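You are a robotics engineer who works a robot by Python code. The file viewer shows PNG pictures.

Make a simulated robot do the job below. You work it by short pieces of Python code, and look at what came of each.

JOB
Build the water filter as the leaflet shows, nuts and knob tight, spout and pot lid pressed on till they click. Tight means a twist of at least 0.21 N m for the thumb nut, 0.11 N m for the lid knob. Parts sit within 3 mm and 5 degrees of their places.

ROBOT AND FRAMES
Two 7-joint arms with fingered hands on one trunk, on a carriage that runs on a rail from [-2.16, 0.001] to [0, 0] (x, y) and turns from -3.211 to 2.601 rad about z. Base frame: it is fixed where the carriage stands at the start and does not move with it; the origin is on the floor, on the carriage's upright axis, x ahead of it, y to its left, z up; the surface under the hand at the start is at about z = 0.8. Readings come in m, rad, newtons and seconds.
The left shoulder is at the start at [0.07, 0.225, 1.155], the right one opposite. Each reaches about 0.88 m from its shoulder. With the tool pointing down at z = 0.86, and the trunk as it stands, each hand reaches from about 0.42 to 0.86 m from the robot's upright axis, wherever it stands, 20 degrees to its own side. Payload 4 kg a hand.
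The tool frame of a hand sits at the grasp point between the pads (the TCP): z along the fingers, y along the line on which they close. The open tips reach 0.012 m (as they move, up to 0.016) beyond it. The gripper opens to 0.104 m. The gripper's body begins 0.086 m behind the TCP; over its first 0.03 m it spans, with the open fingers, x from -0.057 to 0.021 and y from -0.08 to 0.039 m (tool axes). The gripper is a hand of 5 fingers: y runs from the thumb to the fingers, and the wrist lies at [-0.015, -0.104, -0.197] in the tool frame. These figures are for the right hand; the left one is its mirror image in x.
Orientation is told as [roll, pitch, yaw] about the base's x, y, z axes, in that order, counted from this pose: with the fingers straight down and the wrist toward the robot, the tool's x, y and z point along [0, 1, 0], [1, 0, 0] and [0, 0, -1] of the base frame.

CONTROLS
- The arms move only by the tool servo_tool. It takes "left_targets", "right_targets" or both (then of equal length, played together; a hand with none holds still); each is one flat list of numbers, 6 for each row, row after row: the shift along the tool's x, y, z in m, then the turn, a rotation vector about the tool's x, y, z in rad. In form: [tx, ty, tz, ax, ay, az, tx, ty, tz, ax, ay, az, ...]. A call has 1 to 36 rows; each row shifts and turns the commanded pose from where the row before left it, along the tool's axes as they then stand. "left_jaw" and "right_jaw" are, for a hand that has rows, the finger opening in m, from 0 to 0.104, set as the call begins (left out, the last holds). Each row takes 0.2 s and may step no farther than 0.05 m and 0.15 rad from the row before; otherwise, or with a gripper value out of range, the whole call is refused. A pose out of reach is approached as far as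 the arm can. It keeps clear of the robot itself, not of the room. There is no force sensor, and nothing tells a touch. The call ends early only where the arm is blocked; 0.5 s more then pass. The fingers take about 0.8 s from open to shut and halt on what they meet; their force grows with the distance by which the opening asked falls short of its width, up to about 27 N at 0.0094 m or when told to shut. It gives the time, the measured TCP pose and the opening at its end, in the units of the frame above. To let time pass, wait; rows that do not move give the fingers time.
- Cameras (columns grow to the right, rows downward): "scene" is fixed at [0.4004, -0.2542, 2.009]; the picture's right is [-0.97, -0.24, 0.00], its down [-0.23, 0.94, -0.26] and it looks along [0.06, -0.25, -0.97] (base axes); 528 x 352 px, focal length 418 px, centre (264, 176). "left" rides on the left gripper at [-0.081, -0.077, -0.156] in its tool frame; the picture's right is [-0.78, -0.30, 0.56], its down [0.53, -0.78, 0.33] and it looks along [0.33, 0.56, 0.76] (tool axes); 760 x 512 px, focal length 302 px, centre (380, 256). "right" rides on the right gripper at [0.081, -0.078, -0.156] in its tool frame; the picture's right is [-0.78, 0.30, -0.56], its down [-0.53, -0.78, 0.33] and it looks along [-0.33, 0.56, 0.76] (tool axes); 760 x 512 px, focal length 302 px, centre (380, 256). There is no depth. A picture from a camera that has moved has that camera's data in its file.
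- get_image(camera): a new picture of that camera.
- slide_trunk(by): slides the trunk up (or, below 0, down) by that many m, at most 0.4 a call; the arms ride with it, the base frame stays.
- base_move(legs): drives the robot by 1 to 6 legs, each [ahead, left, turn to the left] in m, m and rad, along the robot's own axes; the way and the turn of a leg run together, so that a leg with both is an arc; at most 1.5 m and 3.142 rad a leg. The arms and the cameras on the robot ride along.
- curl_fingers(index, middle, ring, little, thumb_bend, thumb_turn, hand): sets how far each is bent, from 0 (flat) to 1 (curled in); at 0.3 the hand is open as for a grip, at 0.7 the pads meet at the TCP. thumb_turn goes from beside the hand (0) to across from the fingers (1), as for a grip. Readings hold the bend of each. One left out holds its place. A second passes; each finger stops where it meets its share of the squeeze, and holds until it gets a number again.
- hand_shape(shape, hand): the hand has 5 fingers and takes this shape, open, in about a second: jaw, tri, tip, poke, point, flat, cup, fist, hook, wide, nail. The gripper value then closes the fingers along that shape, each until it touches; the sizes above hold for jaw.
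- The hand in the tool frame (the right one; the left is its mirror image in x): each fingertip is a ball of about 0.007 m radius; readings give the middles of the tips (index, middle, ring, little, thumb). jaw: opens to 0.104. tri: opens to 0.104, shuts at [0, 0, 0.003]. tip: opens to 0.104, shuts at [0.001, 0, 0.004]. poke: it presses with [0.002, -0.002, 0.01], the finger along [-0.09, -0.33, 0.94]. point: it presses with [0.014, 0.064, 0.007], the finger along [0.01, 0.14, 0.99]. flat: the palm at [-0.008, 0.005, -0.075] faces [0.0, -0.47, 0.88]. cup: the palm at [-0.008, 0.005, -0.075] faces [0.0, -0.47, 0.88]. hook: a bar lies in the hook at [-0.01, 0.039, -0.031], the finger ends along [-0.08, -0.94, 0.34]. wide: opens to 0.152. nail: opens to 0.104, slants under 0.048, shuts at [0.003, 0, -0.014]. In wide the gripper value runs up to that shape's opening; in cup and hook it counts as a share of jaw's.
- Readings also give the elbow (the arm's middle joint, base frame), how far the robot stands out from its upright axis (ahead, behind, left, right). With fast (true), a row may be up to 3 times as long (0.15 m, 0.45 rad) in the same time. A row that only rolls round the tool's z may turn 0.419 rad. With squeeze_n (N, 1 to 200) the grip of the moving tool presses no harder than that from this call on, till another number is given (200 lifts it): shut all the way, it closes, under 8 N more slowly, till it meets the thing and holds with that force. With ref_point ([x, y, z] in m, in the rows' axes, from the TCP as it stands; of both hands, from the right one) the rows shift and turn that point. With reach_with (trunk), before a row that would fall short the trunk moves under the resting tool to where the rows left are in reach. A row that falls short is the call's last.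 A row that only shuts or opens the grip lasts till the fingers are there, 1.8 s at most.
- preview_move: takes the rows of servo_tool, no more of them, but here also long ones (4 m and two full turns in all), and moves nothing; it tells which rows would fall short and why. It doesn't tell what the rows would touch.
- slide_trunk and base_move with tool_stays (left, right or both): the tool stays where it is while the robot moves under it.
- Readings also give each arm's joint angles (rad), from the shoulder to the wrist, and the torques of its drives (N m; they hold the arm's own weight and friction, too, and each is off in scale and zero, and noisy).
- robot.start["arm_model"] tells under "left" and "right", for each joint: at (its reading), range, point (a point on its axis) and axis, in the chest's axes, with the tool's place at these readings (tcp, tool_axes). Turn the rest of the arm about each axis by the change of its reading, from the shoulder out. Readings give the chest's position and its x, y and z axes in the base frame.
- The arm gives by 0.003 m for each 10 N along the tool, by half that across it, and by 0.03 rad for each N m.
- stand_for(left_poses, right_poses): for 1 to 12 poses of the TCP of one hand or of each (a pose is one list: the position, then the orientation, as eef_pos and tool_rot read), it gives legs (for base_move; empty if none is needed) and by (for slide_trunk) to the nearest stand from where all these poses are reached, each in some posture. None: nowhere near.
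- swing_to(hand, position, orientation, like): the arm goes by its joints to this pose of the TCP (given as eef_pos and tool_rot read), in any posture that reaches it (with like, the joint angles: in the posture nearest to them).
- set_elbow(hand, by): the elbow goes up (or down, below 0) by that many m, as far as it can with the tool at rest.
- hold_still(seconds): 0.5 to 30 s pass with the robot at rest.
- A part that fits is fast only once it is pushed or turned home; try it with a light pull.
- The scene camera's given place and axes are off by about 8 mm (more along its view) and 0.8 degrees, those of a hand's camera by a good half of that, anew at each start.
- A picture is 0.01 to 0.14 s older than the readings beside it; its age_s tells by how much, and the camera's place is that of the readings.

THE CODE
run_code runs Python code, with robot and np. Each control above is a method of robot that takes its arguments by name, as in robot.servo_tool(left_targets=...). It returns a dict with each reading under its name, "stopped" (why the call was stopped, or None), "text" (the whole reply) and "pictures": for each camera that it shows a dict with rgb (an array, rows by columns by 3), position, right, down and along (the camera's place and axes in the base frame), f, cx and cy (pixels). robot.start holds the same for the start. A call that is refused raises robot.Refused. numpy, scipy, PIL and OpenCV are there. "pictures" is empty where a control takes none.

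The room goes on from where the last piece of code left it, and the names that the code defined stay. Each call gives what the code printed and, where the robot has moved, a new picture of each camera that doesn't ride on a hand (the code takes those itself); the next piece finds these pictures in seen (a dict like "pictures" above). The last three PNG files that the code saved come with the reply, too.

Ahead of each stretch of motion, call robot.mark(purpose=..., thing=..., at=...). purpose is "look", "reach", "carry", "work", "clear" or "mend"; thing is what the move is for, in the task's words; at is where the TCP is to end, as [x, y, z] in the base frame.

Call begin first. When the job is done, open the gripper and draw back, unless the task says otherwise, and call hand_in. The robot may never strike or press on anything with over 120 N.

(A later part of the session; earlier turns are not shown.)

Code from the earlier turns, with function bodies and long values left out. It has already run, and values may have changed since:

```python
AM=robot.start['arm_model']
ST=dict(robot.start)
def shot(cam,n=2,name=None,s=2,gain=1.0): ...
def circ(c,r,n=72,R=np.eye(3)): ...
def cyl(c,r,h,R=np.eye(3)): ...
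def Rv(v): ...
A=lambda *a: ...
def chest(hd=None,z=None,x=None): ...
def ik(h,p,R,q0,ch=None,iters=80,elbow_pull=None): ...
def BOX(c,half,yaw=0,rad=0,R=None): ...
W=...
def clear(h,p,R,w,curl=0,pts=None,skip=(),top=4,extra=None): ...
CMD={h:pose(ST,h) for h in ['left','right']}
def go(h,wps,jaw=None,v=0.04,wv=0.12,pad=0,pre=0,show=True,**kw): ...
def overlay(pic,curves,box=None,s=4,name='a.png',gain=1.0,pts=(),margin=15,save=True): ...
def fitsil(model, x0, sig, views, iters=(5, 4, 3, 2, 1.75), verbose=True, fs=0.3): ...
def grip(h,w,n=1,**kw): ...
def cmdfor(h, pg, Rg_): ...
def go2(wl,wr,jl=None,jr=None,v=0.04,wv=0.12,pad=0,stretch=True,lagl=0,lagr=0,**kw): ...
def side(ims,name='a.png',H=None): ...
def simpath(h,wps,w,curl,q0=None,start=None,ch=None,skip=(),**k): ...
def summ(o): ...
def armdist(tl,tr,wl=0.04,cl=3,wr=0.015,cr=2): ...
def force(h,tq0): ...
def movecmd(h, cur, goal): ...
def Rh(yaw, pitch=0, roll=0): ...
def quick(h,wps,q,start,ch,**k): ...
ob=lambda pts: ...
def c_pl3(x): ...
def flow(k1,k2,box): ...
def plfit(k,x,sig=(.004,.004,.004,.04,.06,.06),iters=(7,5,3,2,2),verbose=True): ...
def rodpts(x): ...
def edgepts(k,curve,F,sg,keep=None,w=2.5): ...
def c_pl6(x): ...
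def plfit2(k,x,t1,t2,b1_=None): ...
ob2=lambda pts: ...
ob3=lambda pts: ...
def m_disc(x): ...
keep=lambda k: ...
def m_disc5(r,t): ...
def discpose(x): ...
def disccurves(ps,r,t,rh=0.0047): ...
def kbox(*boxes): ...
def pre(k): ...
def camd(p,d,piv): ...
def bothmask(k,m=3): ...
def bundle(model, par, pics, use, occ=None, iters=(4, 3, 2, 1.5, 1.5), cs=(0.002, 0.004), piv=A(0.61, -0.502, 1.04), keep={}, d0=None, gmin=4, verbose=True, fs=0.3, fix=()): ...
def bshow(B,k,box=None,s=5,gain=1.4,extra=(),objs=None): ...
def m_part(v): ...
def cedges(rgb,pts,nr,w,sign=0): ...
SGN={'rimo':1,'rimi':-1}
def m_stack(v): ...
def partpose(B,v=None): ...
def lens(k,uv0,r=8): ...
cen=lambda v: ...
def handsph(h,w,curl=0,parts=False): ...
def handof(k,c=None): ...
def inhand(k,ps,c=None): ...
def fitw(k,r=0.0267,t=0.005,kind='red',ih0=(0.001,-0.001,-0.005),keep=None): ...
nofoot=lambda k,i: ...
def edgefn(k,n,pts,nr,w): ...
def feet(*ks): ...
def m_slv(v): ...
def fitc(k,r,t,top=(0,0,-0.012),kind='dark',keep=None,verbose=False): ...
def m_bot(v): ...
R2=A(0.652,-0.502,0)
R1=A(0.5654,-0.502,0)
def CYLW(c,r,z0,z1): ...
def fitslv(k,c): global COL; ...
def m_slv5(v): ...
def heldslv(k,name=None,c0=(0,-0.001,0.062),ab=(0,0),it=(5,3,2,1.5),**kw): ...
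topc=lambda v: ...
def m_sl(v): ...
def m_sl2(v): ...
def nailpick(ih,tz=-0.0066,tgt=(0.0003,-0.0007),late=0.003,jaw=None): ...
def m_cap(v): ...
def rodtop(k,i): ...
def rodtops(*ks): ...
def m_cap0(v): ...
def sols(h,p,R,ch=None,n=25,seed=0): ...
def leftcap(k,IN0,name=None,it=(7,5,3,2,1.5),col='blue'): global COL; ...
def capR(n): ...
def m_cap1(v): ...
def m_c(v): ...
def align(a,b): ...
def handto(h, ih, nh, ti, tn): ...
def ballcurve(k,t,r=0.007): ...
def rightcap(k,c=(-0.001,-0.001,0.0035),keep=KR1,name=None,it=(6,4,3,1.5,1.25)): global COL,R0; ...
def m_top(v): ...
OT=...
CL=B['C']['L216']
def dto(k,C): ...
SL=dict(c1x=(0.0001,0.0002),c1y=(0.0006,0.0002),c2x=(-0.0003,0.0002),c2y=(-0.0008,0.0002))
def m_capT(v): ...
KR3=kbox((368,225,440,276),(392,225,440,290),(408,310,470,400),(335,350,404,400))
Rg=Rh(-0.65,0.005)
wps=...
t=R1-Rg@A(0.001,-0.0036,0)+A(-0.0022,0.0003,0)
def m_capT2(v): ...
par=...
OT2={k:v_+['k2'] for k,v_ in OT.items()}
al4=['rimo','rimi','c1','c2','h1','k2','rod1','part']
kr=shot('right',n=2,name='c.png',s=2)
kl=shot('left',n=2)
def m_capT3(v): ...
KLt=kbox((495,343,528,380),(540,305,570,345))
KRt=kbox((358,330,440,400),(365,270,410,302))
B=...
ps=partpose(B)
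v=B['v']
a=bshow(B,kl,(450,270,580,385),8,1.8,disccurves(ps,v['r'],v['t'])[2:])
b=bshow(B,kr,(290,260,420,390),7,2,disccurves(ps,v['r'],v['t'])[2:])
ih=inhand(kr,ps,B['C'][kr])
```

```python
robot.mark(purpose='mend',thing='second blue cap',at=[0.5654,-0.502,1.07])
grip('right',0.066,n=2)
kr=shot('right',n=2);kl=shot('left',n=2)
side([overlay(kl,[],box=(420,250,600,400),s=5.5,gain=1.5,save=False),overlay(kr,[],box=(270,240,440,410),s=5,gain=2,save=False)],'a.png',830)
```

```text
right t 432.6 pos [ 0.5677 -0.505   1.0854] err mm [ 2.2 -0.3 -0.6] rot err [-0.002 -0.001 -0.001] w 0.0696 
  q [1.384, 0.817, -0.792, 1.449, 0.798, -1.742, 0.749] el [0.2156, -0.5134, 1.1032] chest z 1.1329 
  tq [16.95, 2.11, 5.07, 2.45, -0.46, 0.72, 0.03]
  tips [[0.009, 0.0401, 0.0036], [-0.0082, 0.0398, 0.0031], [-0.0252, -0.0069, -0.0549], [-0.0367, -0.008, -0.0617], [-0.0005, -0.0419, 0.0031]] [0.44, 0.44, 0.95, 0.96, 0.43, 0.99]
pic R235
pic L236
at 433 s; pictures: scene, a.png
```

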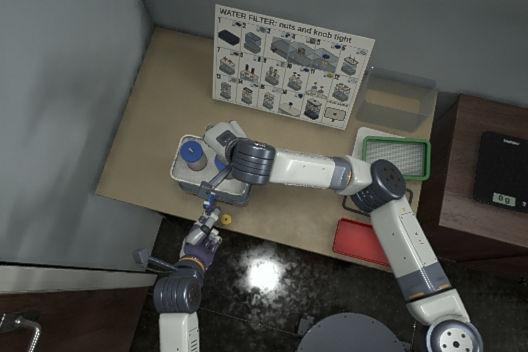

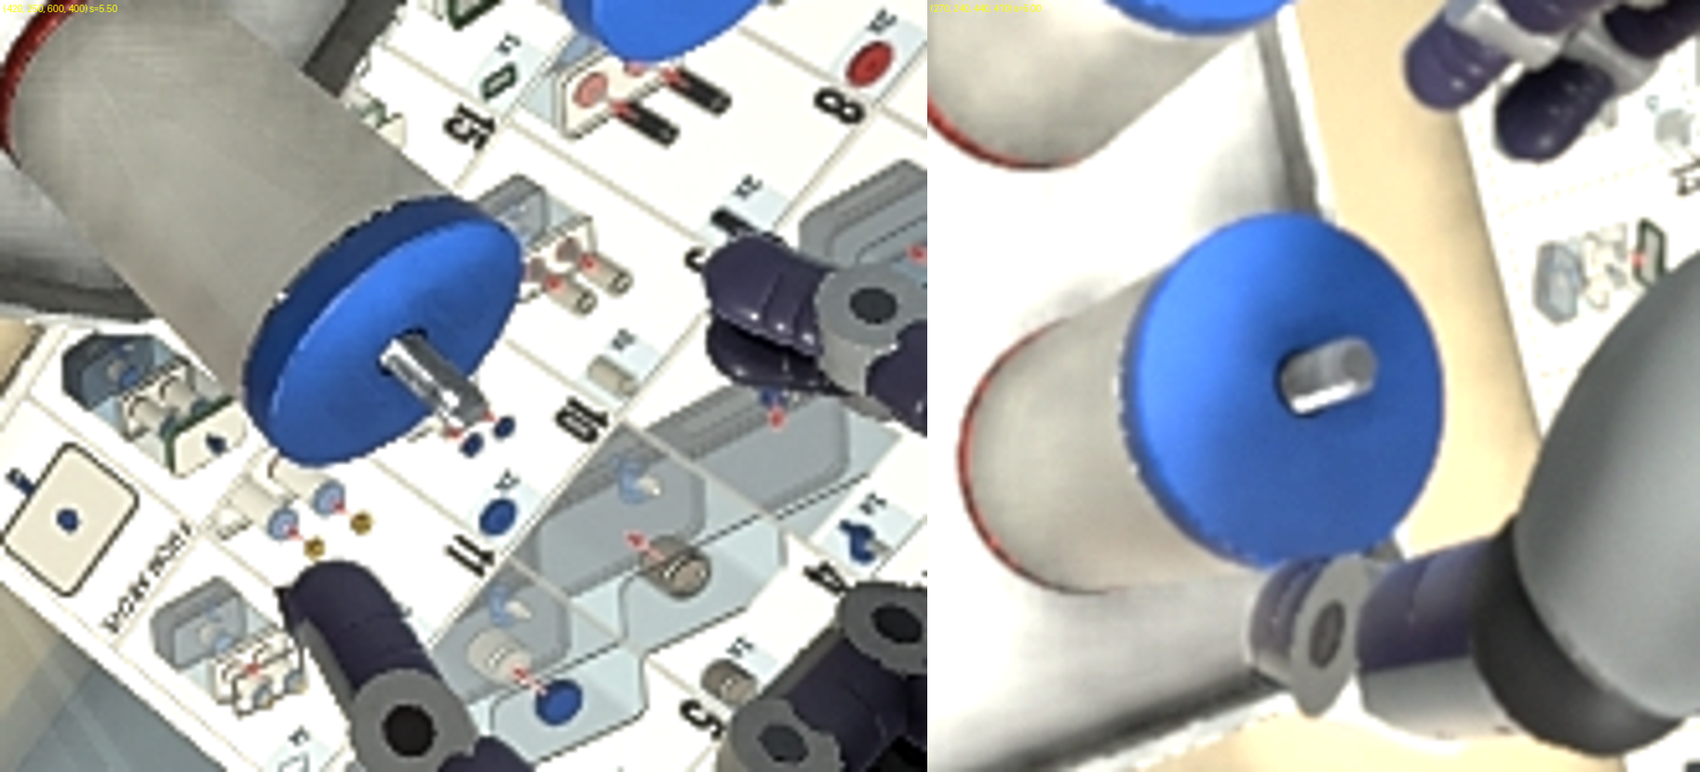

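```python
W['core1']=CYLW(R1,0.0275,0.9675,1.052);W.pop('slvB',None)
print(W['spout'].__closure__ and [c.cell_contents for c in W['spout'].__closure__],[c.cell_contents for c in W['base'].__closure__],[c.cell_contents for c in W['plate'].__closure__])
for k in ['R161','R202','L203','L227','R233']:
    try:x=fitsil(m_disc,[0.5575,-0.390,0.8035,0.015,0.011],[0.004,0.004,0,0.001,0.0],[(k,'yellow')])
    except Exception as e:print(k,e)
for k in ['R169','R185','R178']:
    x=fitsil(m_disc,[0.594,-0.6205,0.8035,0.015,0.011],[0.004,0.004,0,0.001,0.0],[(k,'yellow')])
side([overlay('R161',[],box=(210,0,370,215),s=5,gain=1.8,save=False),overlay('R202',[],box=(85,60,185,145),s=9,gain=1.5,save=False)],'a.png',900)
overlay('L227',[],box=(280,100,420,240),s=7,gain=1.8,name='b.png')
```

```text
[None, (0.6085, -0.42, 0.885), (0.011, 0.022, 0.028), 0, 0] [None, (np.float64(0.6083), np.float64(-0.5025), 0.8305), (0.103, 0.0655, 0.0285), 0.025, 0] [array([[1., 0., 0.],
       [0., 1., 0.],
       [0., 0., 1.]]), array([ 0.6087, -0.5018,  0.9633]), (0.1005, 0.063, 0.0115), 0.021, 0]
fit [ 0.5573 -0.3906  0.8035  0.0149  0.011 ] 
 sd [0.0001 0.0001 0.     0.     0.    ] n/med [(129, 0.17)]
fit [ 0.5571 -0.3916  0.8035  0.0143  0.011 ] 
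 sd [0.0001 0.0001 0.     0.     0.    ] n/med [(183, 0.27)]
fit [ 0.5577 -0.3926  0.8035  0.0147  0.011 ] 
 sd [0.0001 0.0001 0.     0.0001 0.    ] n/med [(110, 0.35)]
fit [ 0.5561 -0.3939  0.8035  0.0147  0.011 ] 
 sd [0.0002 0.0002 0.     0.0002 0.    ] n/med [(75, 0.31)]
fit [ 0.5586 -0.3916  0.8035  0.0159  0.011 ] 
 sd [0.0001 0.0001 0.     0.0001 0.    ] n/med [(108, 0.19)]
fit [ 0.5951 -0.6209  0.8035  0.015   0.011 ] 
 sd [0.0001 0.0001 0.     0.0001 0.    ] n/med [(135, 0.34)]
fit [ 0.594  -0.6197  0.8035  0.0147  0.011 ] 
 sd [0.0001 0.0001 0.     0.0001 0.    ] n/med [(119, 0.26)]
fit [ 0.5949 -0.6199  0.8035  0.0142  0.011 ] 
 sd [0.0002 0.0002 0.     0.0001 0.    ] n/med [(104, 0.24)]
at 433 s; pictures: a.png, b.png
```

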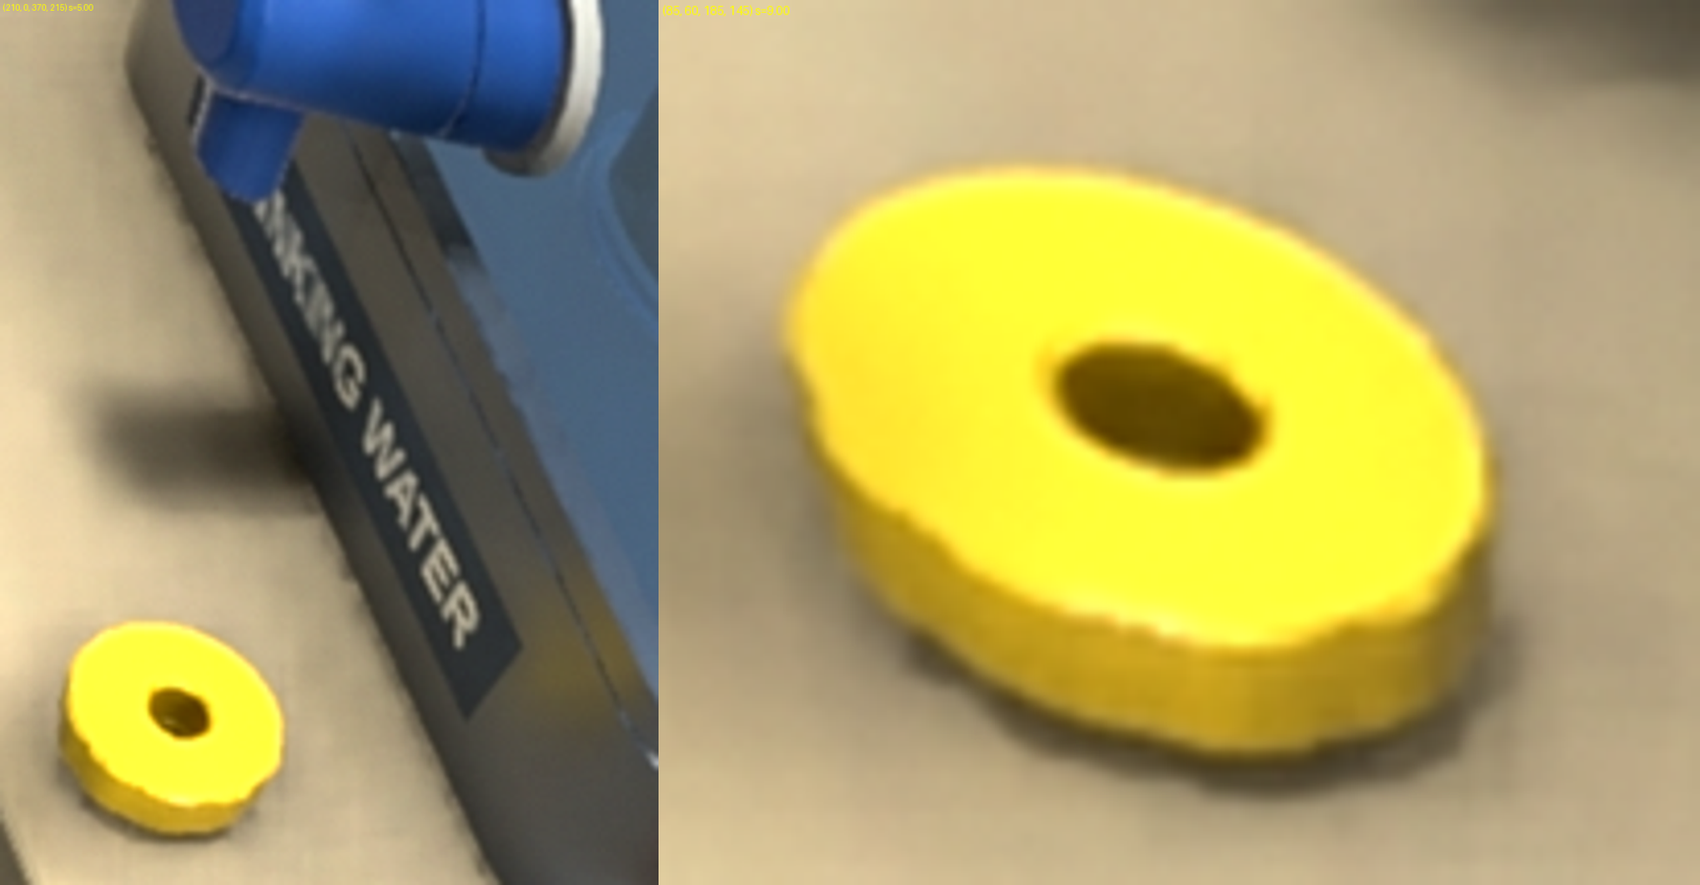

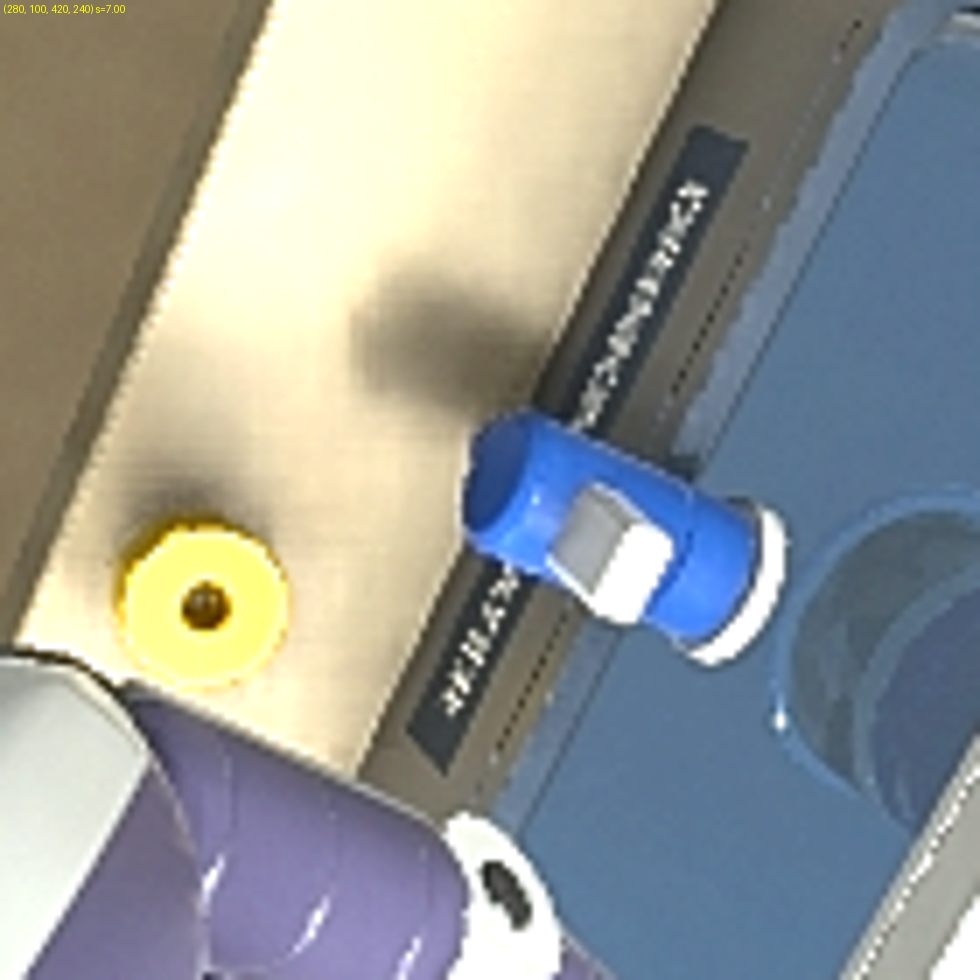

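```python
def m_nut(v):
    c=A(v['x'],v['y'],0);return dict(part=cyl(c+A(0,0,v['zt']-v['t']/2),v['r'],v['t']),ntop=circ(c+A(0,0,v['zt']),v['r']-0.0003),nh=circ(c+A(0,0,v['zt']),v['ri']))
COL={};SGN.update(ntop=(1,1,-0.3),nh=-1);SGN['part']=(0.5,0.5,-1)
ks=['R161','R202','L203','L227','R145']
Bn=bundle(m_nut,dict(x=(0.5573,0.002),y=(-0.391,0.002),zt=(0.8135,0.002),t=(0.009,0.002),r=(0.015,0.0006),ri=(0.004,0.0005)),ks,{k:['part','ntop','nh'] for k in ks},None,iters=(4,3,2,1.5),piv=A(0.557,-0.39,0.81),cs=(0.0015,0.002),nomask=[(k,n) for k in ks for n in('part','ntop','nh')])
side([bshow(Bn,k,objs=['part'],gain=1.1) for k in ks[:3]],'a.png',700);SGN.pop('part')
```

```text
x=0.5570±0.0015  y=-0.3915±0.0014  zt=0.8139±0.0022  t=0.0086±0.0002  r=0.0148±0.0001  ri=0.0043±0.0001
{'R161': [-0.1, -1.1, -0.2, 1.9, 2.2, -0.0], 'R202': [-0.5, 0.1, -0.0, 1.8, 4.6, 0.0], 'L203': [-0.5, 0.5, 1.0, 0.5, 0.4, 0.0], 'L227': [0.5, 1.2, 0.6, -0.1, 0.0, -0.0], 'R145': [0.8, -0.4, -1.5, 1.6, 3.2, -0.0]} [('R161', 'part', 94, 0.19), ('R161', 'ntop', 98, 0.42), ('R161', 'nh', 28, 0.11), ('R202', 'part', 120, 0.18), ('R202', 'ntop', 115, 0.56), ('R202', 'nh', 33, 0.13), ('L203', 'part', 56, 0.17), ('L203', 'ntop', 67, 0.17), ('L203', 'nh', 24, 0.28), ('L227', 'part', 37, 0.16), ('L227', 'ntop', 47, 0.12), ('L227', 'nh', 24, 0.11), ('R145', 'part', 70, 0.23), ('R145', 'ntop', 66, 0.36), ('R145', 'nh', 24, 0.3)]
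at 433 s; pictures: a.png
```

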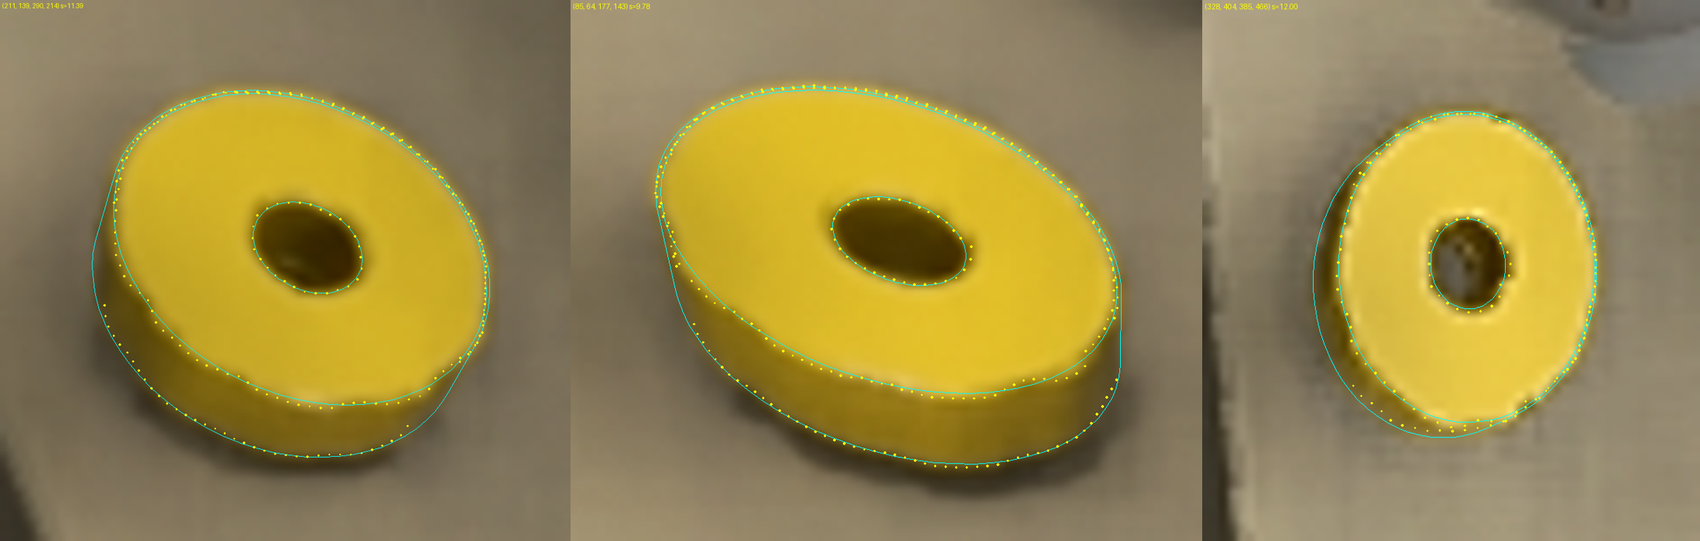

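```python
NA=A(0.557,-0.3912,0.8095);NB=A(0.5947,-0.6202,0.8095)
W['spout']=BOX((0.6085,-0.42,0.885),(0.011,0.022,0.028))
def nutpose(h,N,yaw,pitch,roll):
    R=Rh(yaw,pitch+0.02,roll);tips=np.array([[0.0089,0.019,0.004],[-0.0089,0.019,0.004],[0,-0.0215,0.003]])*A(1 if h=='right' else -1,1,1)
    zs=(tips@R.T)[:,2];p=N-R@A(0,-0.001,0.0035);p[2]=0.809-zs.min();return p,R,zs.max()-zs.min()
for nm,N in(('nutA',NA),('nutB',NB)):
  for h in('right','left'):
    res=[]
    for yaw in np.arange(-2.2,1.3,0.15):
        best=None
        for pitch in(-0.06,-0.03,0,0.03,0.06):
            for roll in(-0.14,-0.07,0,0.07,0.14):
                p,R,dz=nutpose(h,N,yaw,pitch,roll)
                if dz>0.0035:continue
                c=clear(h,p,R,0.04,2,None,('table',nm),1)[0]
                if best is None or c[0]>best[0][0]:best=(c,round(yaw,2),pitch,roll,round(dz*1000,1))
        res.append(best)
    print(nm,h);[print('  ',r_) for r_ in res if r_[0][0]>=0]
```

```text
nutA right
   ((4, 'index', 'base'), np.float64(-2.2), 0.06, 0.14, np.float64(3.5))
   ((1, 'index', 'base'), np.float64(-2.05), 0.06, 0.14, np.float64(3.5))
   ((0, 'little', 'base'), np.float64(0.2), 0, -0.14, np.float64(2.5))
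   ((0, 'little', 'base'), np.float64(0.35), 0, -0.14, np.float64(2.5))
nutA left
   ((4, 'index', 'spout'), np.float64(0.2), 0.06, -0.14, np.float64(3.5))
nutB right
   ((10, 'cam', 'plate'), np.float64(0.2), 0.06, 0.14, np.float64(3.5))
   ((25, 'cam', 'plate'), np.float64(0.35), 0.06, 0.14, np.float64(3.5))
   ((22, 'index', 'base'), np.float64(0.5), 0.03, 0.14, np.float64(2.5))
   ((18, 'index', 'base'), np.float64(0.65), 0.06, 0.14, np.float64(3.5))
   ((14, 'index', 'base'), np.float64(0.8), 0.06, 0.14, np.float64(3.5))
   ((10, 'index', 'base'), np.float64(0.95), 0.06, 0.14, np.float64(3.5))
   ((8, 'index', 'base'), np.float64(1.1), 0.06, 0.14, np.float64(3.5))
   ((4, 'middle', 'base'), np.float64(1.25), 0.06, 0.14, np.float64(3.5))
nutB left
   ((7, 'little', 'base'), np.float64(-0.25), -0.03, 0.14, np.float64(2.6))
   ((7, 'little', 'base'), np.float64(-0.1), -0.03, 0.14, np.float64(2.6))
   ((6, 'little', 'base'), np.float64(0.05), -0.03, 0.14, np.float64(2.6))
   ((5, 'little', 'base'), np.float64(0.2), -0.03, 0.14, np.float64(2.6))
   ((6, 'little', 'base'), np.float64(0.35), 0.06, 0.14, np.float64(3.5))
   ((7, 'little', 'base'), np.float64(0.5), 0.03, 0.14, np.float64(2.5))
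   ((9, 'little', 'base'), np.float64(0.65), 0.06, 0.14, np.float64(3.5))
   ((7, 'middle', 'base'), np.float64(0.8), 0.06, 0.14, np.float64(3.5))
   ((3, 'middle', 'base'), np.float64(0.95), 0.06, 0.14, np.float64(3.5))
   ((0, 'middle', 'base'), np.float64(1.1), 0.06, 0.14, np.float64(3.5))
at 433 s; pictures: none, as the robot has not moved
```

```python
qL=np.array(ST['left_joint angles']);qR=np.array(ST['right_joint angles']);pl,Rl=CMD['left']
for d in [A(0.0,0.10,0.0),A(-0.03,0.10,0.02),A(0.0,0.14,0.0)]:
    Q,E=quick('left',[(pl+d,Rl)],qL,CMD['left'],chest());q=Q[-1];s=''
    for h_ in(-0.1,0,0.1,0.15,0.2,0.3):
        q,ep,er,pts=ik('left',pl+d,Rl,q,chest(h_));s+=f' | {h_}: {ep:.3f} q2 {q[1]:.2f} q4 {q[3]:.2f} q7 {q[6]:.2f}'
    print(d,s)
def yawrange(c,ch,q0,y0=-0.55,h='right',pitch=0.02):
    rg=np.array(AM[h]['range']);q,ep,er,_=ik(h,c,Rh(y0,pitch),q0,ch);out=[]
    for sg in(1,-1):
        qq=q.copy();y=y0;el=9
        while abs(y-y0)<3:
            q2,ep,er,pts=ik(h,c,Rh(y+sg*0.08,pitch),qq,ch,iters=25)
            if ep>5e-4 or er>2e-3 or q2[3]<0.35 or np.minimum(q2-rg[:,0],rg[:,1]-q2).min()<0.06:break
            qq=q2;y+=sg*0.08;el=min(el,pts[3][2])
        out.append((round(y,2),qq.round(1).tolist(),round(el,2)))
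    return out
for hd_,z_ in [(-0.194,1.135),(-0.194,1.22),(0.15,1.135),(0.15,1.22)]:
    for nm,c in(('rod1',R1),('rod2',R2)):print(hd_,z_,nm,yawrange(c+A(0,0,1.065),chest(hd_,z_),qR))
for hd_ in(0,0.1,0.15,0.25):
    p,R,_=nutpose('right',NB,0.38,0.02,0.07);q,ep,er,pts=ik('right',p,R,A(1.2,0.9,-0.8,0.8,1.2,-0.9,-0.6),chest(hd_));print(hd_,q.round(2),round(ep,4),clear('right',p,R,0.04,2,pts,('table','nutB'),2))
```

```text
[0.  0.1 0. ]  | -0.1: 0.000 q2 0.12 q4 1.27 q7 2.29 | 0: 0.000 q2 -0.03 q4 1.13 q7 2.20 | 0.1: 0.000 q2 -0.19 q4 0.98 q7 2.10 | 0.15: 0.000 q2 -0.27 q4 0.90 q7 2.04 | 0.2: 0.000 q2 -0.36 q4 0.81 q7 1.99 | 0.3: 0.093 q2 -0.38 q4 0.66 q7 1.85
[-0.03  0.1   0.02]  | -0.1: 0.000 q2 0.15 q4 1.39 q7 2.41 | 0: 0.000 q2 0.01 q4 1.27 q7 2.32 | 0.1: 0.000 q2 -0.14 q4 1.14 q7 2.23 | 0.15: 0.000 q2 -0.22 q4 1.07 q7 2.18 | 0.2: 0.000 q2 -0.29 q4 1.00 q7 2.13 | 0.3: 0.041 q2 -0.38 q4 0.85 q7 1.98
[0.   0.14 0.  ]  | -0.1: 0.000 q2 0.24 q4 1.38 q7 2.29 | 0: 0.000 q2 0.09 q4 1.25 q7 2.20 | 0.1: 0.000 q2 -0.07 q4 1.12 q7 2.12 | 0.15: 0.000 q2 -0.15 q4 1.05 q7 2.07 | 0.2: 0.000 q2 -0.23 q4 0.97 q7 2.02 | 0.3: 0.005 q2 -0.38 q4 0.80 q7 1.87
-0.194 1.135 rod1 [(1.29, [1.7, 0.6, -1.0, 0.4, 1.7, -1.9, -1.5], np.float64(1.09)), (-1.27, [1.6, 0.8, -1.2, 1.4, 0.8, -1.9, 1.4], np.float64(1.09))]
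-0.194 1.135 rod2 [(0.57, [1.6, 0.5, -0.7, 0.5, 1.3, -1.5, -0.9], np.float64(1.11)), (-1.67, [1.7, 0.2, -1.1, 0.4, 0.5, -1.8, 1.4], np.float64(1.11))]
-0.194 1.22 rod1 [(1.37, [1.5, 0.6, -0.9, 0.4, 1.7, -1.9, -1.6], np.float64(1.14)), (-1.43, [1.4, 0.7, -1.1, 1.4, 0.7, -1.9, 1.6], np.float64(1.14))]
-0.194 1.22 rod2 [(0.65, [1.4, 0.5, -0.7, 0.5, 1.4, -1.4, -1.0], np.float64(1.15)), (-1.75, [1.5, 0.3, -1.1, 0.5, 0.4, -1.8, 1.6], np.float64(1.15))]
0.15 1.135 rod1 [(1.29, [1.4, 1.2, -0.8, 0.9, 1.8, -1.9, -1.3], np.float64(1.12)), (-1.11, [1.2, 1.3, -0.7, 1.7, 0.8, -1.9, 1.3], np.float64(1.12))]
0.15 1.135 rod2 [(1.05, [1.6, 1.0, -0.8, 0.4, 1.5, -1.8, -1.3], np.float64(1.11)), (-1.27, [1.4, 1.1, -1.0, 1.3, 0.6, -1.9, 1.3], np.float64(1.1))]
0.15 1.22 rod1 [(1.53, [1.3, 1.2, -0.9, 0.8, 1.9, -1.9, -1.6], np.float64(1.19)), (-1.35, [1.0, 1.3, -0.7, 1.7, 0.8, -1.9, 1.6], np.float64(1.18))]
0.15 1.22 rod2 [(1.13, [1.4, 1.0, -0.7, 0.5, 1.6, -1.8, -1.4], np.float64(1.17)), (-1.51, [1.3, 1.0, -0.9, 1.3, 0.6, -1.9, 1.6], np.float64(1.16))]
0 [ 0.97  0.99 -0.65  0.56  1.7  -1.18 -1.07] 0.0 [(16, 'cam', 'plate'), (23, 'cam', 'tank')]
0.1 [ 0.77  1.17 -0.6   0.67  1.85 -1.14 -1.06] 0.0001 [(16, 'cam', 'plate'), (23, 'cam', 'tank')]
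0.15 [ 0.66  1.25 -0.58  0.7   1.96 -1.11 -1.07] 0.0 [(16, 'cam', 'plate'), (23, 'cam', 'tank')]
0.25 [ 0.37  1.43 -0.61  0.74  2.34 -1.01 -1.16] 0.0 [(16, 'cam', 'plate'), (23, 'cam', 'tank')]
at 433 s; pictures: none, as the robot has not moved
```

```python
import inspect
a=shot('scene',4,'s.png',3);b=shot('left',2,'l.png',2);c=shot('right',2,'r.png',2)
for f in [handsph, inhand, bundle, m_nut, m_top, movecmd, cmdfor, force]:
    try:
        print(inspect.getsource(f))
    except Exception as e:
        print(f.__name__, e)
```

```text
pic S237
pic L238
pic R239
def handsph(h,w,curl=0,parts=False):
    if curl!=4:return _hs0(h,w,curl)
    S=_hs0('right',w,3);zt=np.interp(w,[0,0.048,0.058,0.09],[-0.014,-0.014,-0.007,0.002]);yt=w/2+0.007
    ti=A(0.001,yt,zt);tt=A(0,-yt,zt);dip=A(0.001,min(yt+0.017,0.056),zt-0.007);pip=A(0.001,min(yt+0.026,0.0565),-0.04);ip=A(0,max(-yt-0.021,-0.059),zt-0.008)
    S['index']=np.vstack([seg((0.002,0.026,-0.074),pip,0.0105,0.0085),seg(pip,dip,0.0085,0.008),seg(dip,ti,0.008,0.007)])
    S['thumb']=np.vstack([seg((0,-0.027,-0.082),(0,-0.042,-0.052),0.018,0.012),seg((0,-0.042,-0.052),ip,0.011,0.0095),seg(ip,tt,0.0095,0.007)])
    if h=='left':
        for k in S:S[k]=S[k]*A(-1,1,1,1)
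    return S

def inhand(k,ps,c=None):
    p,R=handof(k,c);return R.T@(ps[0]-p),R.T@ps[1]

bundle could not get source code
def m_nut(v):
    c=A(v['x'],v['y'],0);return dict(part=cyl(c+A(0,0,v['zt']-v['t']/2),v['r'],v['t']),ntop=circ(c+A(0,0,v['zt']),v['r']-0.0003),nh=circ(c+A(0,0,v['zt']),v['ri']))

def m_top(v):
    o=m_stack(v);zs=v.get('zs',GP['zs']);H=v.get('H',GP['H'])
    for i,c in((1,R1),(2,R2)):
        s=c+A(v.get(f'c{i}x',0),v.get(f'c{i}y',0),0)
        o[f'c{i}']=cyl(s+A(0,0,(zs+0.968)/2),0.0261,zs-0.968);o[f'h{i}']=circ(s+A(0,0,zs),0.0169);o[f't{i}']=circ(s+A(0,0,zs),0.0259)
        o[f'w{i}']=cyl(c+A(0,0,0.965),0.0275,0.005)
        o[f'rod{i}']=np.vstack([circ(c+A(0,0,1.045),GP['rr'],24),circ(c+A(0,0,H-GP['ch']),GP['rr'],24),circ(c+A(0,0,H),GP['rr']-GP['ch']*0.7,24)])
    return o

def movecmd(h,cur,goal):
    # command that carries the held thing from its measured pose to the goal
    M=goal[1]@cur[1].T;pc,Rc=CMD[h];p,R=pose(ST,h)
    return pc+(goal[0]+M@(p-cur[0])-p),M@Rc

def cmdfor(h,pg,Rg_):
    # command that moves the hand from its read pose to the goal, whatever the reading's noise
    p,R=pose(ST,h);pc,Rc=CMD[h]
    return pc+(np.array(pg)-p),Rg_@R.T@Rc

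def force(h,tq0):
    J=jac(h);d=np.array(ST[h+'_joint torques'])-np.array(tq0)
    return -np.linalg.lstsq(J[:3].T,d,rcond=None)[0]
at 433 s; pictures: s.png, l.png, r.png
```

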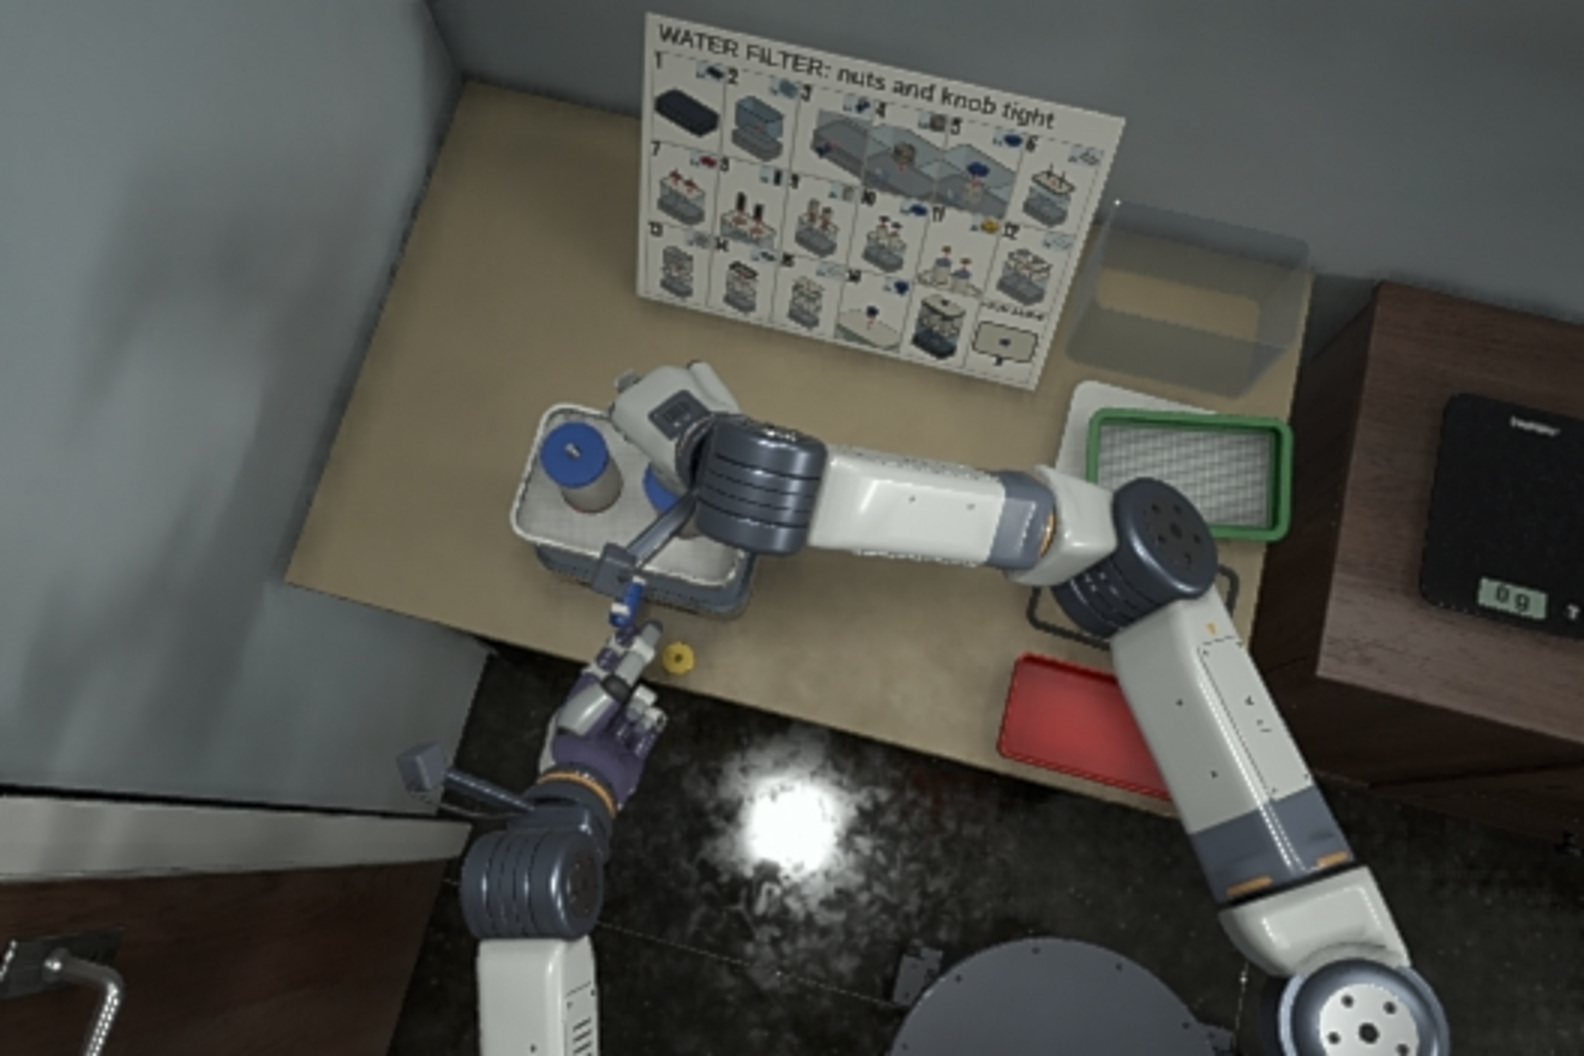

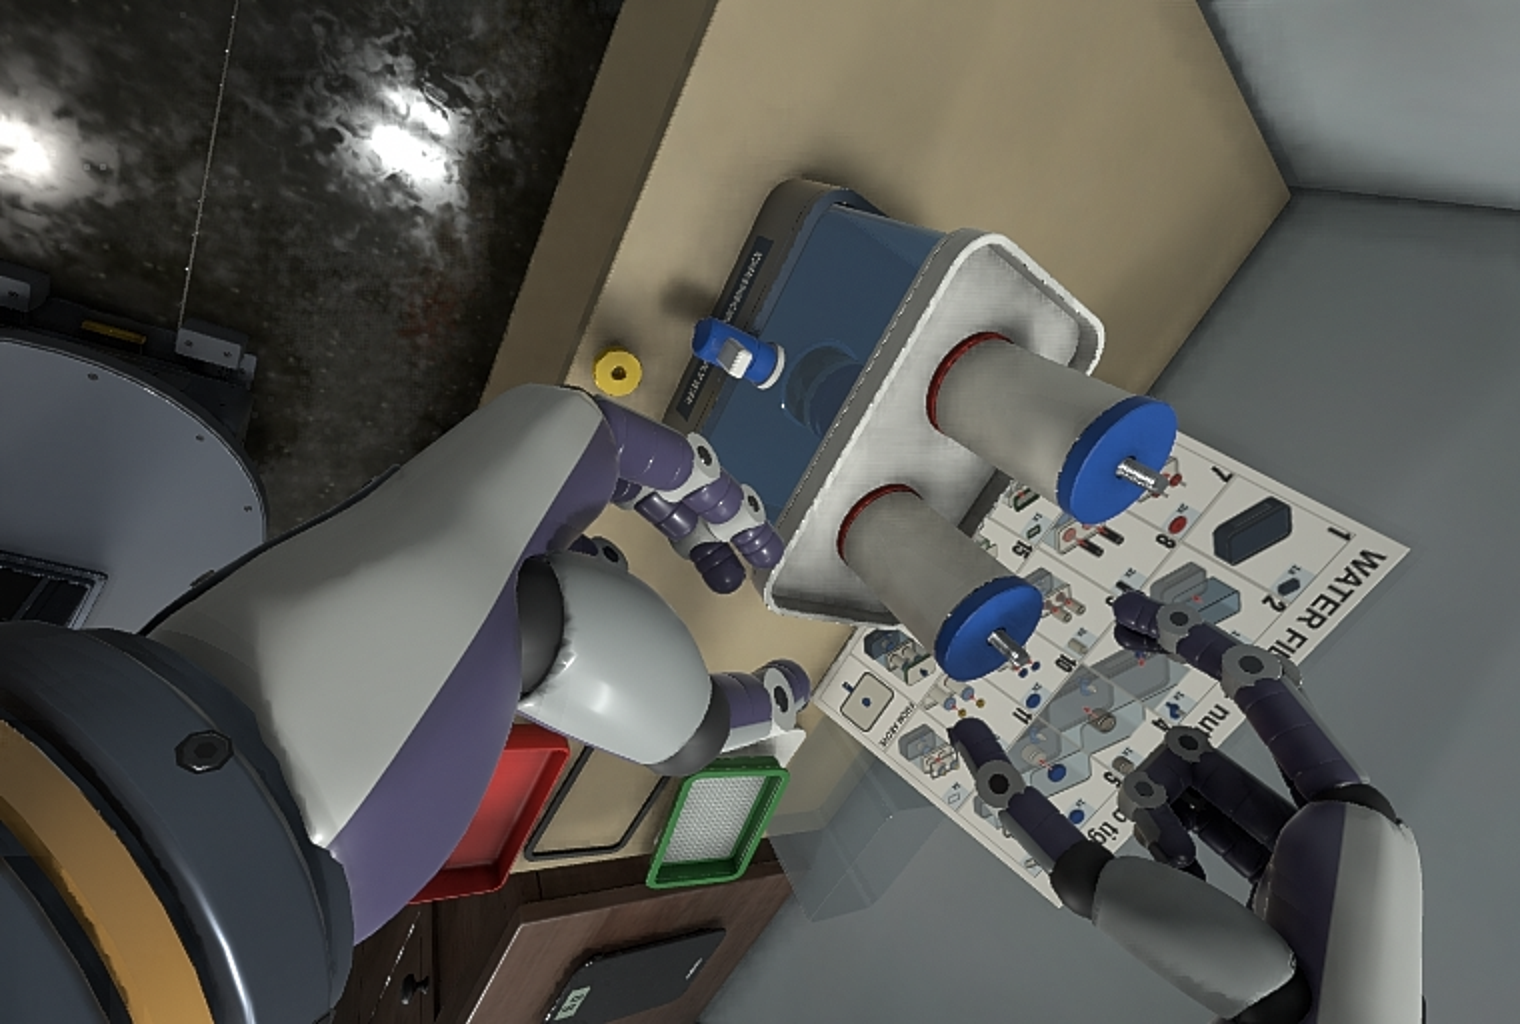

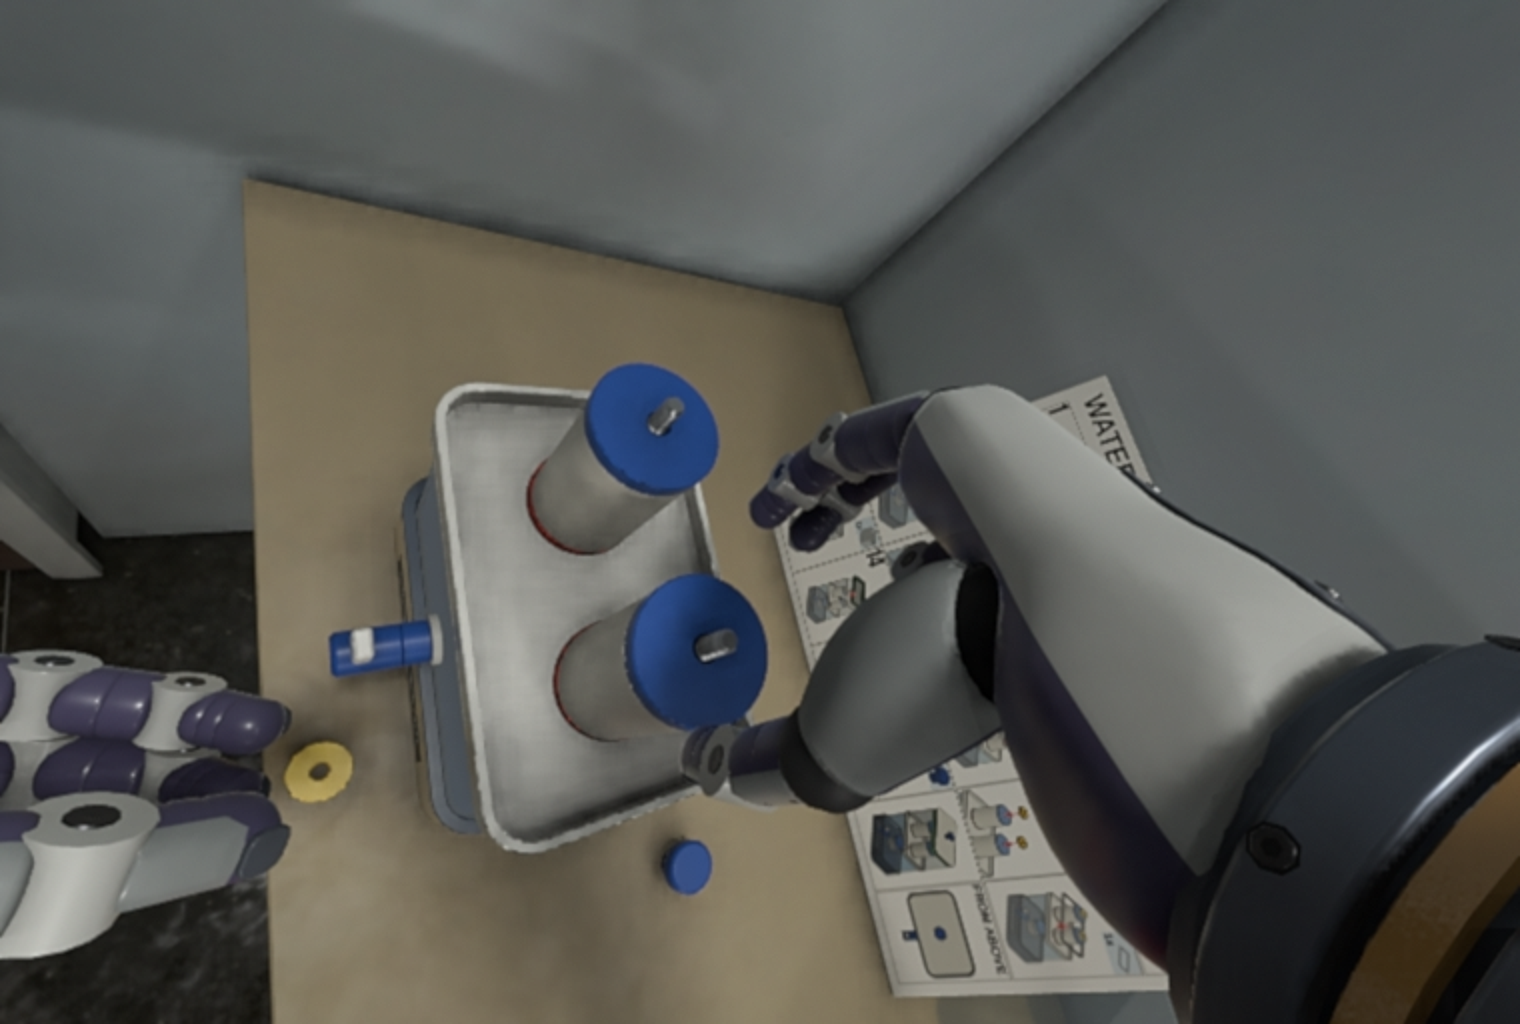

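```python
res=[]
for yaw in np.arange(-0.3,0.71,0.1):
    row=[]
    for roll in [-0.1,-0.15,-0.2,-0.25,-0.3]:
        p,R,dz=nutpose('right',A(NA[0],NA[1],0.81),yaw,0,roll)
        q,ep,er,pts=ik('right',p,R,np.array(ST['right_joint angles']),None)
        row.append((clear('right',p,R,0.042,2,pts,('table','nutA'),1)[0],round(ep,3)))
    print(round(yaw,1),row)
print(CMD['left'][0],CMD['left'][1].round(2),ST['right_fingertips'])
```

```text
-0.3 [((-8, 'middle', 'spout'), np.float64(0.0)), ((-8, 'middle', 'spout'), np.float64(0.0)), ((-9, 'middle', 'spout'), np.float64(0.0)), ((-9, 'middle', 'spout'), np.float64(0.0)), ((-10, 'middle', 'spout'), np.float64(0.0))]
-0.2 [((-8, 'middle', 'spout'), np.float64(0.0)), ((-9, 'middle', 'spout'), np.float64(0.0)), ((-9, 'middle', 'spout'), np.float64(0.0)), ((-9, 'middle', 'spout'), np.float64(0.0)), ((-7, 'middle', 'spout'), np.float64(0.0))]
-0.1 [((-9, 'middle', 'spout'), np.float64(0.0)), ((-9, 'middle', 'spout'), np.float64(0.0)), ((-8, 'middle', 'spout'), np.float64(0.0)), ((-5, 'middle', 'spout'), np.float64(0.0)), ((-3, 'middle', 'spout'), np.float64(0.0))]
0.0 [((-7, 'middle', 'spout'), np.float64(0.0)), ((-5, 'middle', 'spout'), np.float64(0.0)), ((-3, 'middle', 'spout'), np.float64(0.0)), ((-1, 'middle', 'spout'), np.float64(0.0)), ((1, 'middle', 'spout'), np.float64(0.0))]
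0.1 [((-3, 'middle', 'spout'), np.float64(0.0)), ((-1, 'middle', 'spout'), np.float64(0.0)), ((1, 'middle', 'spout'), np.float64(0.0)), ((3, 'middle', 'spout'), np.float64(0.0)), ((5, 'middle', 'spout'), np.float64(0.0))]
0.2 [((-2, 'little', 'base'), np.float64(0.0)), ((0, 'little', 'base'), np.float64(0.0)), ((3, 'ring', 'spout'), np.float64(0.0)), ((4, 'ring', 'spout'), np.float64(0.0)), ((6, 'ring', 'spout'), np.float64(0.0))]
0.3 [((-2, 'little', 'base'), np.float64(0.0)), ((0, 'little', 'base'), np.float64(0.0)), ((3, 'ring', 'spout'), np.float64(0.0)), ((4, 'ring', 'spout'), np.float64(0.0)), ((6, 'ring', 'spout'), np.float64(0.0))]
0.4 [((-2, 'little', 'base'), np.float64(0.0)), ((0, 'little', 'base'), np.float64(0.0)), ((3, 'little', 'base'), np.float64(0.0)), ((4, 'ring', 'spout'), np.float64(0.0)), ((6, 'ring', 'spout'), np.float64(0.0))]
0.5 [((-7, 'flange', 'plate'), np.float64(0.0)), ((0, 'flange', 'plate'), np.float64(0.0)), ((3, 'ring', 'spout'), np.float64(0.0)), ((4, 'ring', 'spout'), np.float64(0.0)), ((5, 'ring', 'spout'), np.float64(0.0))]
0.6 [((-14, 'flange', 'plate'), np.float64(0.0)), ((-6, 'flange', 'plate'), np.float64(0.0)), ((1, 'flange', 'plate'), np.float64(0.0)), ((5, 'ring', 'spout'), np.float64(0.0)), ((6, 'ring', 'spout'), np.float64(0.0))]
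0.7 [((-20, 'flange', 'plate'), np.float64(0.0)), ((-13, 'flange', 'plate'), np.float64(0.0)), ((-5, 'flange', 'plate'), np.float64(0.0)), ((2, 'flange', 'plate'), np.float64(0.0)), ((5, 'little', 'spout'), np.float64(0.0))]
[ 0.555  -0.3747  1.0522] [[-0.9   0.34 -0.26]
 [ 0.29  0.06 -0.95]
 [-0.31 -0.94 -0.16]] [[0.009, 0.0401, 0.0036], [-0.0082, 0.0398, 0.0031], [-0.0252, -0.0069, -0.0549], [-0.0367, -0.008, -0.0617], [-0.0005, -0.0419, 0.0031]]
at 433 s; pictures: none, as the robot has not moved
```

```python
N0=A(NA[0],NA[1],0.81)
pA,RA,_=nutpose('right',N0,0.33,0,-0.3)
up=-RA[:,2]
hov=pA+up*0.028+A(-0.002,0,0)
p0,R0=CMD['right']
wr=[(p0+A(-0.01,0.03,0.012),Rh(-0.5,0,-0.03),0.02),(A(0.535,-0.40,1.07),Rh(-0.1,0,-0.15)),(A(0.53,-0.355,1.0),Rh(0.15,0,-0.25)),(hov+A(-0.012,0.02,0.05),RA),(hov,RA,0.02)]
o=simpath('right',wr,0.042,2);summ(o)
print([t[5] for t in o])
pl0,Rl0=CMD['left']
for d in [(0,0.10,0),(0.03,0.09,0),(0.05,0.08,0.0),(0.04,0.11,0.0),(0,0.14,0)]:
    wl=[(pl0+A(*d),Rl0,0.03)]
    ol=simpath('left',wl,0.03,2);
    ol2=ol+[ol[-1]]*(len(o)-len(ol))
    ds=[armdist(a,b,0.03,2,0.042,2) for a,b in zip(ol2,o)]
    print(d,'err',max(t[3] for t in ol).round(4),ol[-1][2].round(2),min(ds),[x[0] for x in ds])
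```

```text
n 15 min clear (12, 'ring', 'spout') maxerr 0.0 max dq 0.11 q4max 1.92 end q [ 1.    0.95 -1.11  1.79  0.8  -1.03  0.25] el [ 0.16 -0.53  1.03] min el z 1.025
[(17, 'middle', 'rod1'), (19, 'middle', 'rod1'), (23, 'middle', 'rod1'), (28, 'middle', 'core1'), (39, 'middle', 'core1'), (56, 'middle', 'core1'), (58, 'little', 'core1'), (65, 'little', 'core1'), (74, 'middle', 'plate'), (52, 'little', 'plate'), (39, 'little', 'plate'), (37, 'middle', 'spout'), (26, 'ring', 'spout'), (19, 'ring', 'spout'), (12, 'ring', 'spout')]
(0, 0.1, 0) err 0.0 [ 1.59  0.27 -1.47  1.38  1.81 -0.9   2.37] (25, 'thumb', 'palm') [107, 121, 129, 138, 123, 103, 78, 51, 25, 31, 35, 56, 71, 86, 93]
(0.03, 0.09, 0) err 0.0 [ 1.57  0.2  -1.44  1.22  1.85 -0.95  2.25] (27, 'thumb', 'index') [106, 119, 128, 136, 114, 90, 67, 44, 27, 33, 38, 58, 73, 88, 103]
(0.05, 0.08, 0.0) err 0.0 [ 1.57  0.14 -1.42  1.08  1.87 -0.98  2.17] (34, 'thumb', 'index') [105, 117, 127, 127, 106, 83, 61, 43, 34, 39, 46, 65, 77, 90, 105]
(0.04, 0.11, 0.0) err 0.0 [ 1.57  0.25 -1.42  1.23  1.86 -0.97  2.22] (49, 'thumb', 'index') [111, 130, 144, 156, 134, 110, 87, 66, 49, 54, 58, 75, 88, 103, 118]
(0, 0.14, 0) err 0.0 [ 1.58  0.38 -1.46  1.49  1.82 -0.91  2.36] (65, 'thumb', 'palm') [110, 127, 138, 146, 148, 139, 115, 89, 65, 68, 72, 88, 102, 111, 117]
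at 433 s; pictures: none, as the robot has not moved
```

```python
robot.mark(purpose='reach',thing='thumb nut',at=[float(x) for x in pA.round(3)])
wl=[(pl0+A(0.04,0.11,0),Rl0,0.03)]
r=go2(wl,wr,None,0.042,stretch=False,pad=1)
print(ST['right_fingertips'])
kL=shot('left',3,'l.png',2);kR=shot('right',3,'r.png',2)
```

```text
left t 436.1 pos [ 0.5965 -0.264   1.051 ] err mm [ 1.5  0.7 -1.2] rot err [-0.002  0.001  0.001] w 0.0292 
  q [1.567, 0.246, -1.435, 1.216, 1.874, -0.958, 2.201] el [0.4506, 0.2044, 1.1345]
right t 436.1 pos [ 0.5533 -0.3824  0.8402] err mm [ 0.9 -0.1 -1.6] rot err [ 0.003  0.005 -0.005] w 0.0421 
  q [0.894, 0.901, -0.967, 1.772, 0.775, -1.089, 0.188] el [0.1553, -0.5232, 1.0046]
[[0.0093, 0.0285, 0.0041], [-0.0085, 0.0277, 0.0034], [-0.0252, -0.0069, -0.0549], [-0.037, -0.0076, -0.0615], [0.0, -0.0282, 0.0027]]
pic L240
pic R241
at 436 s; pictures: scene, l.png, r.png
```

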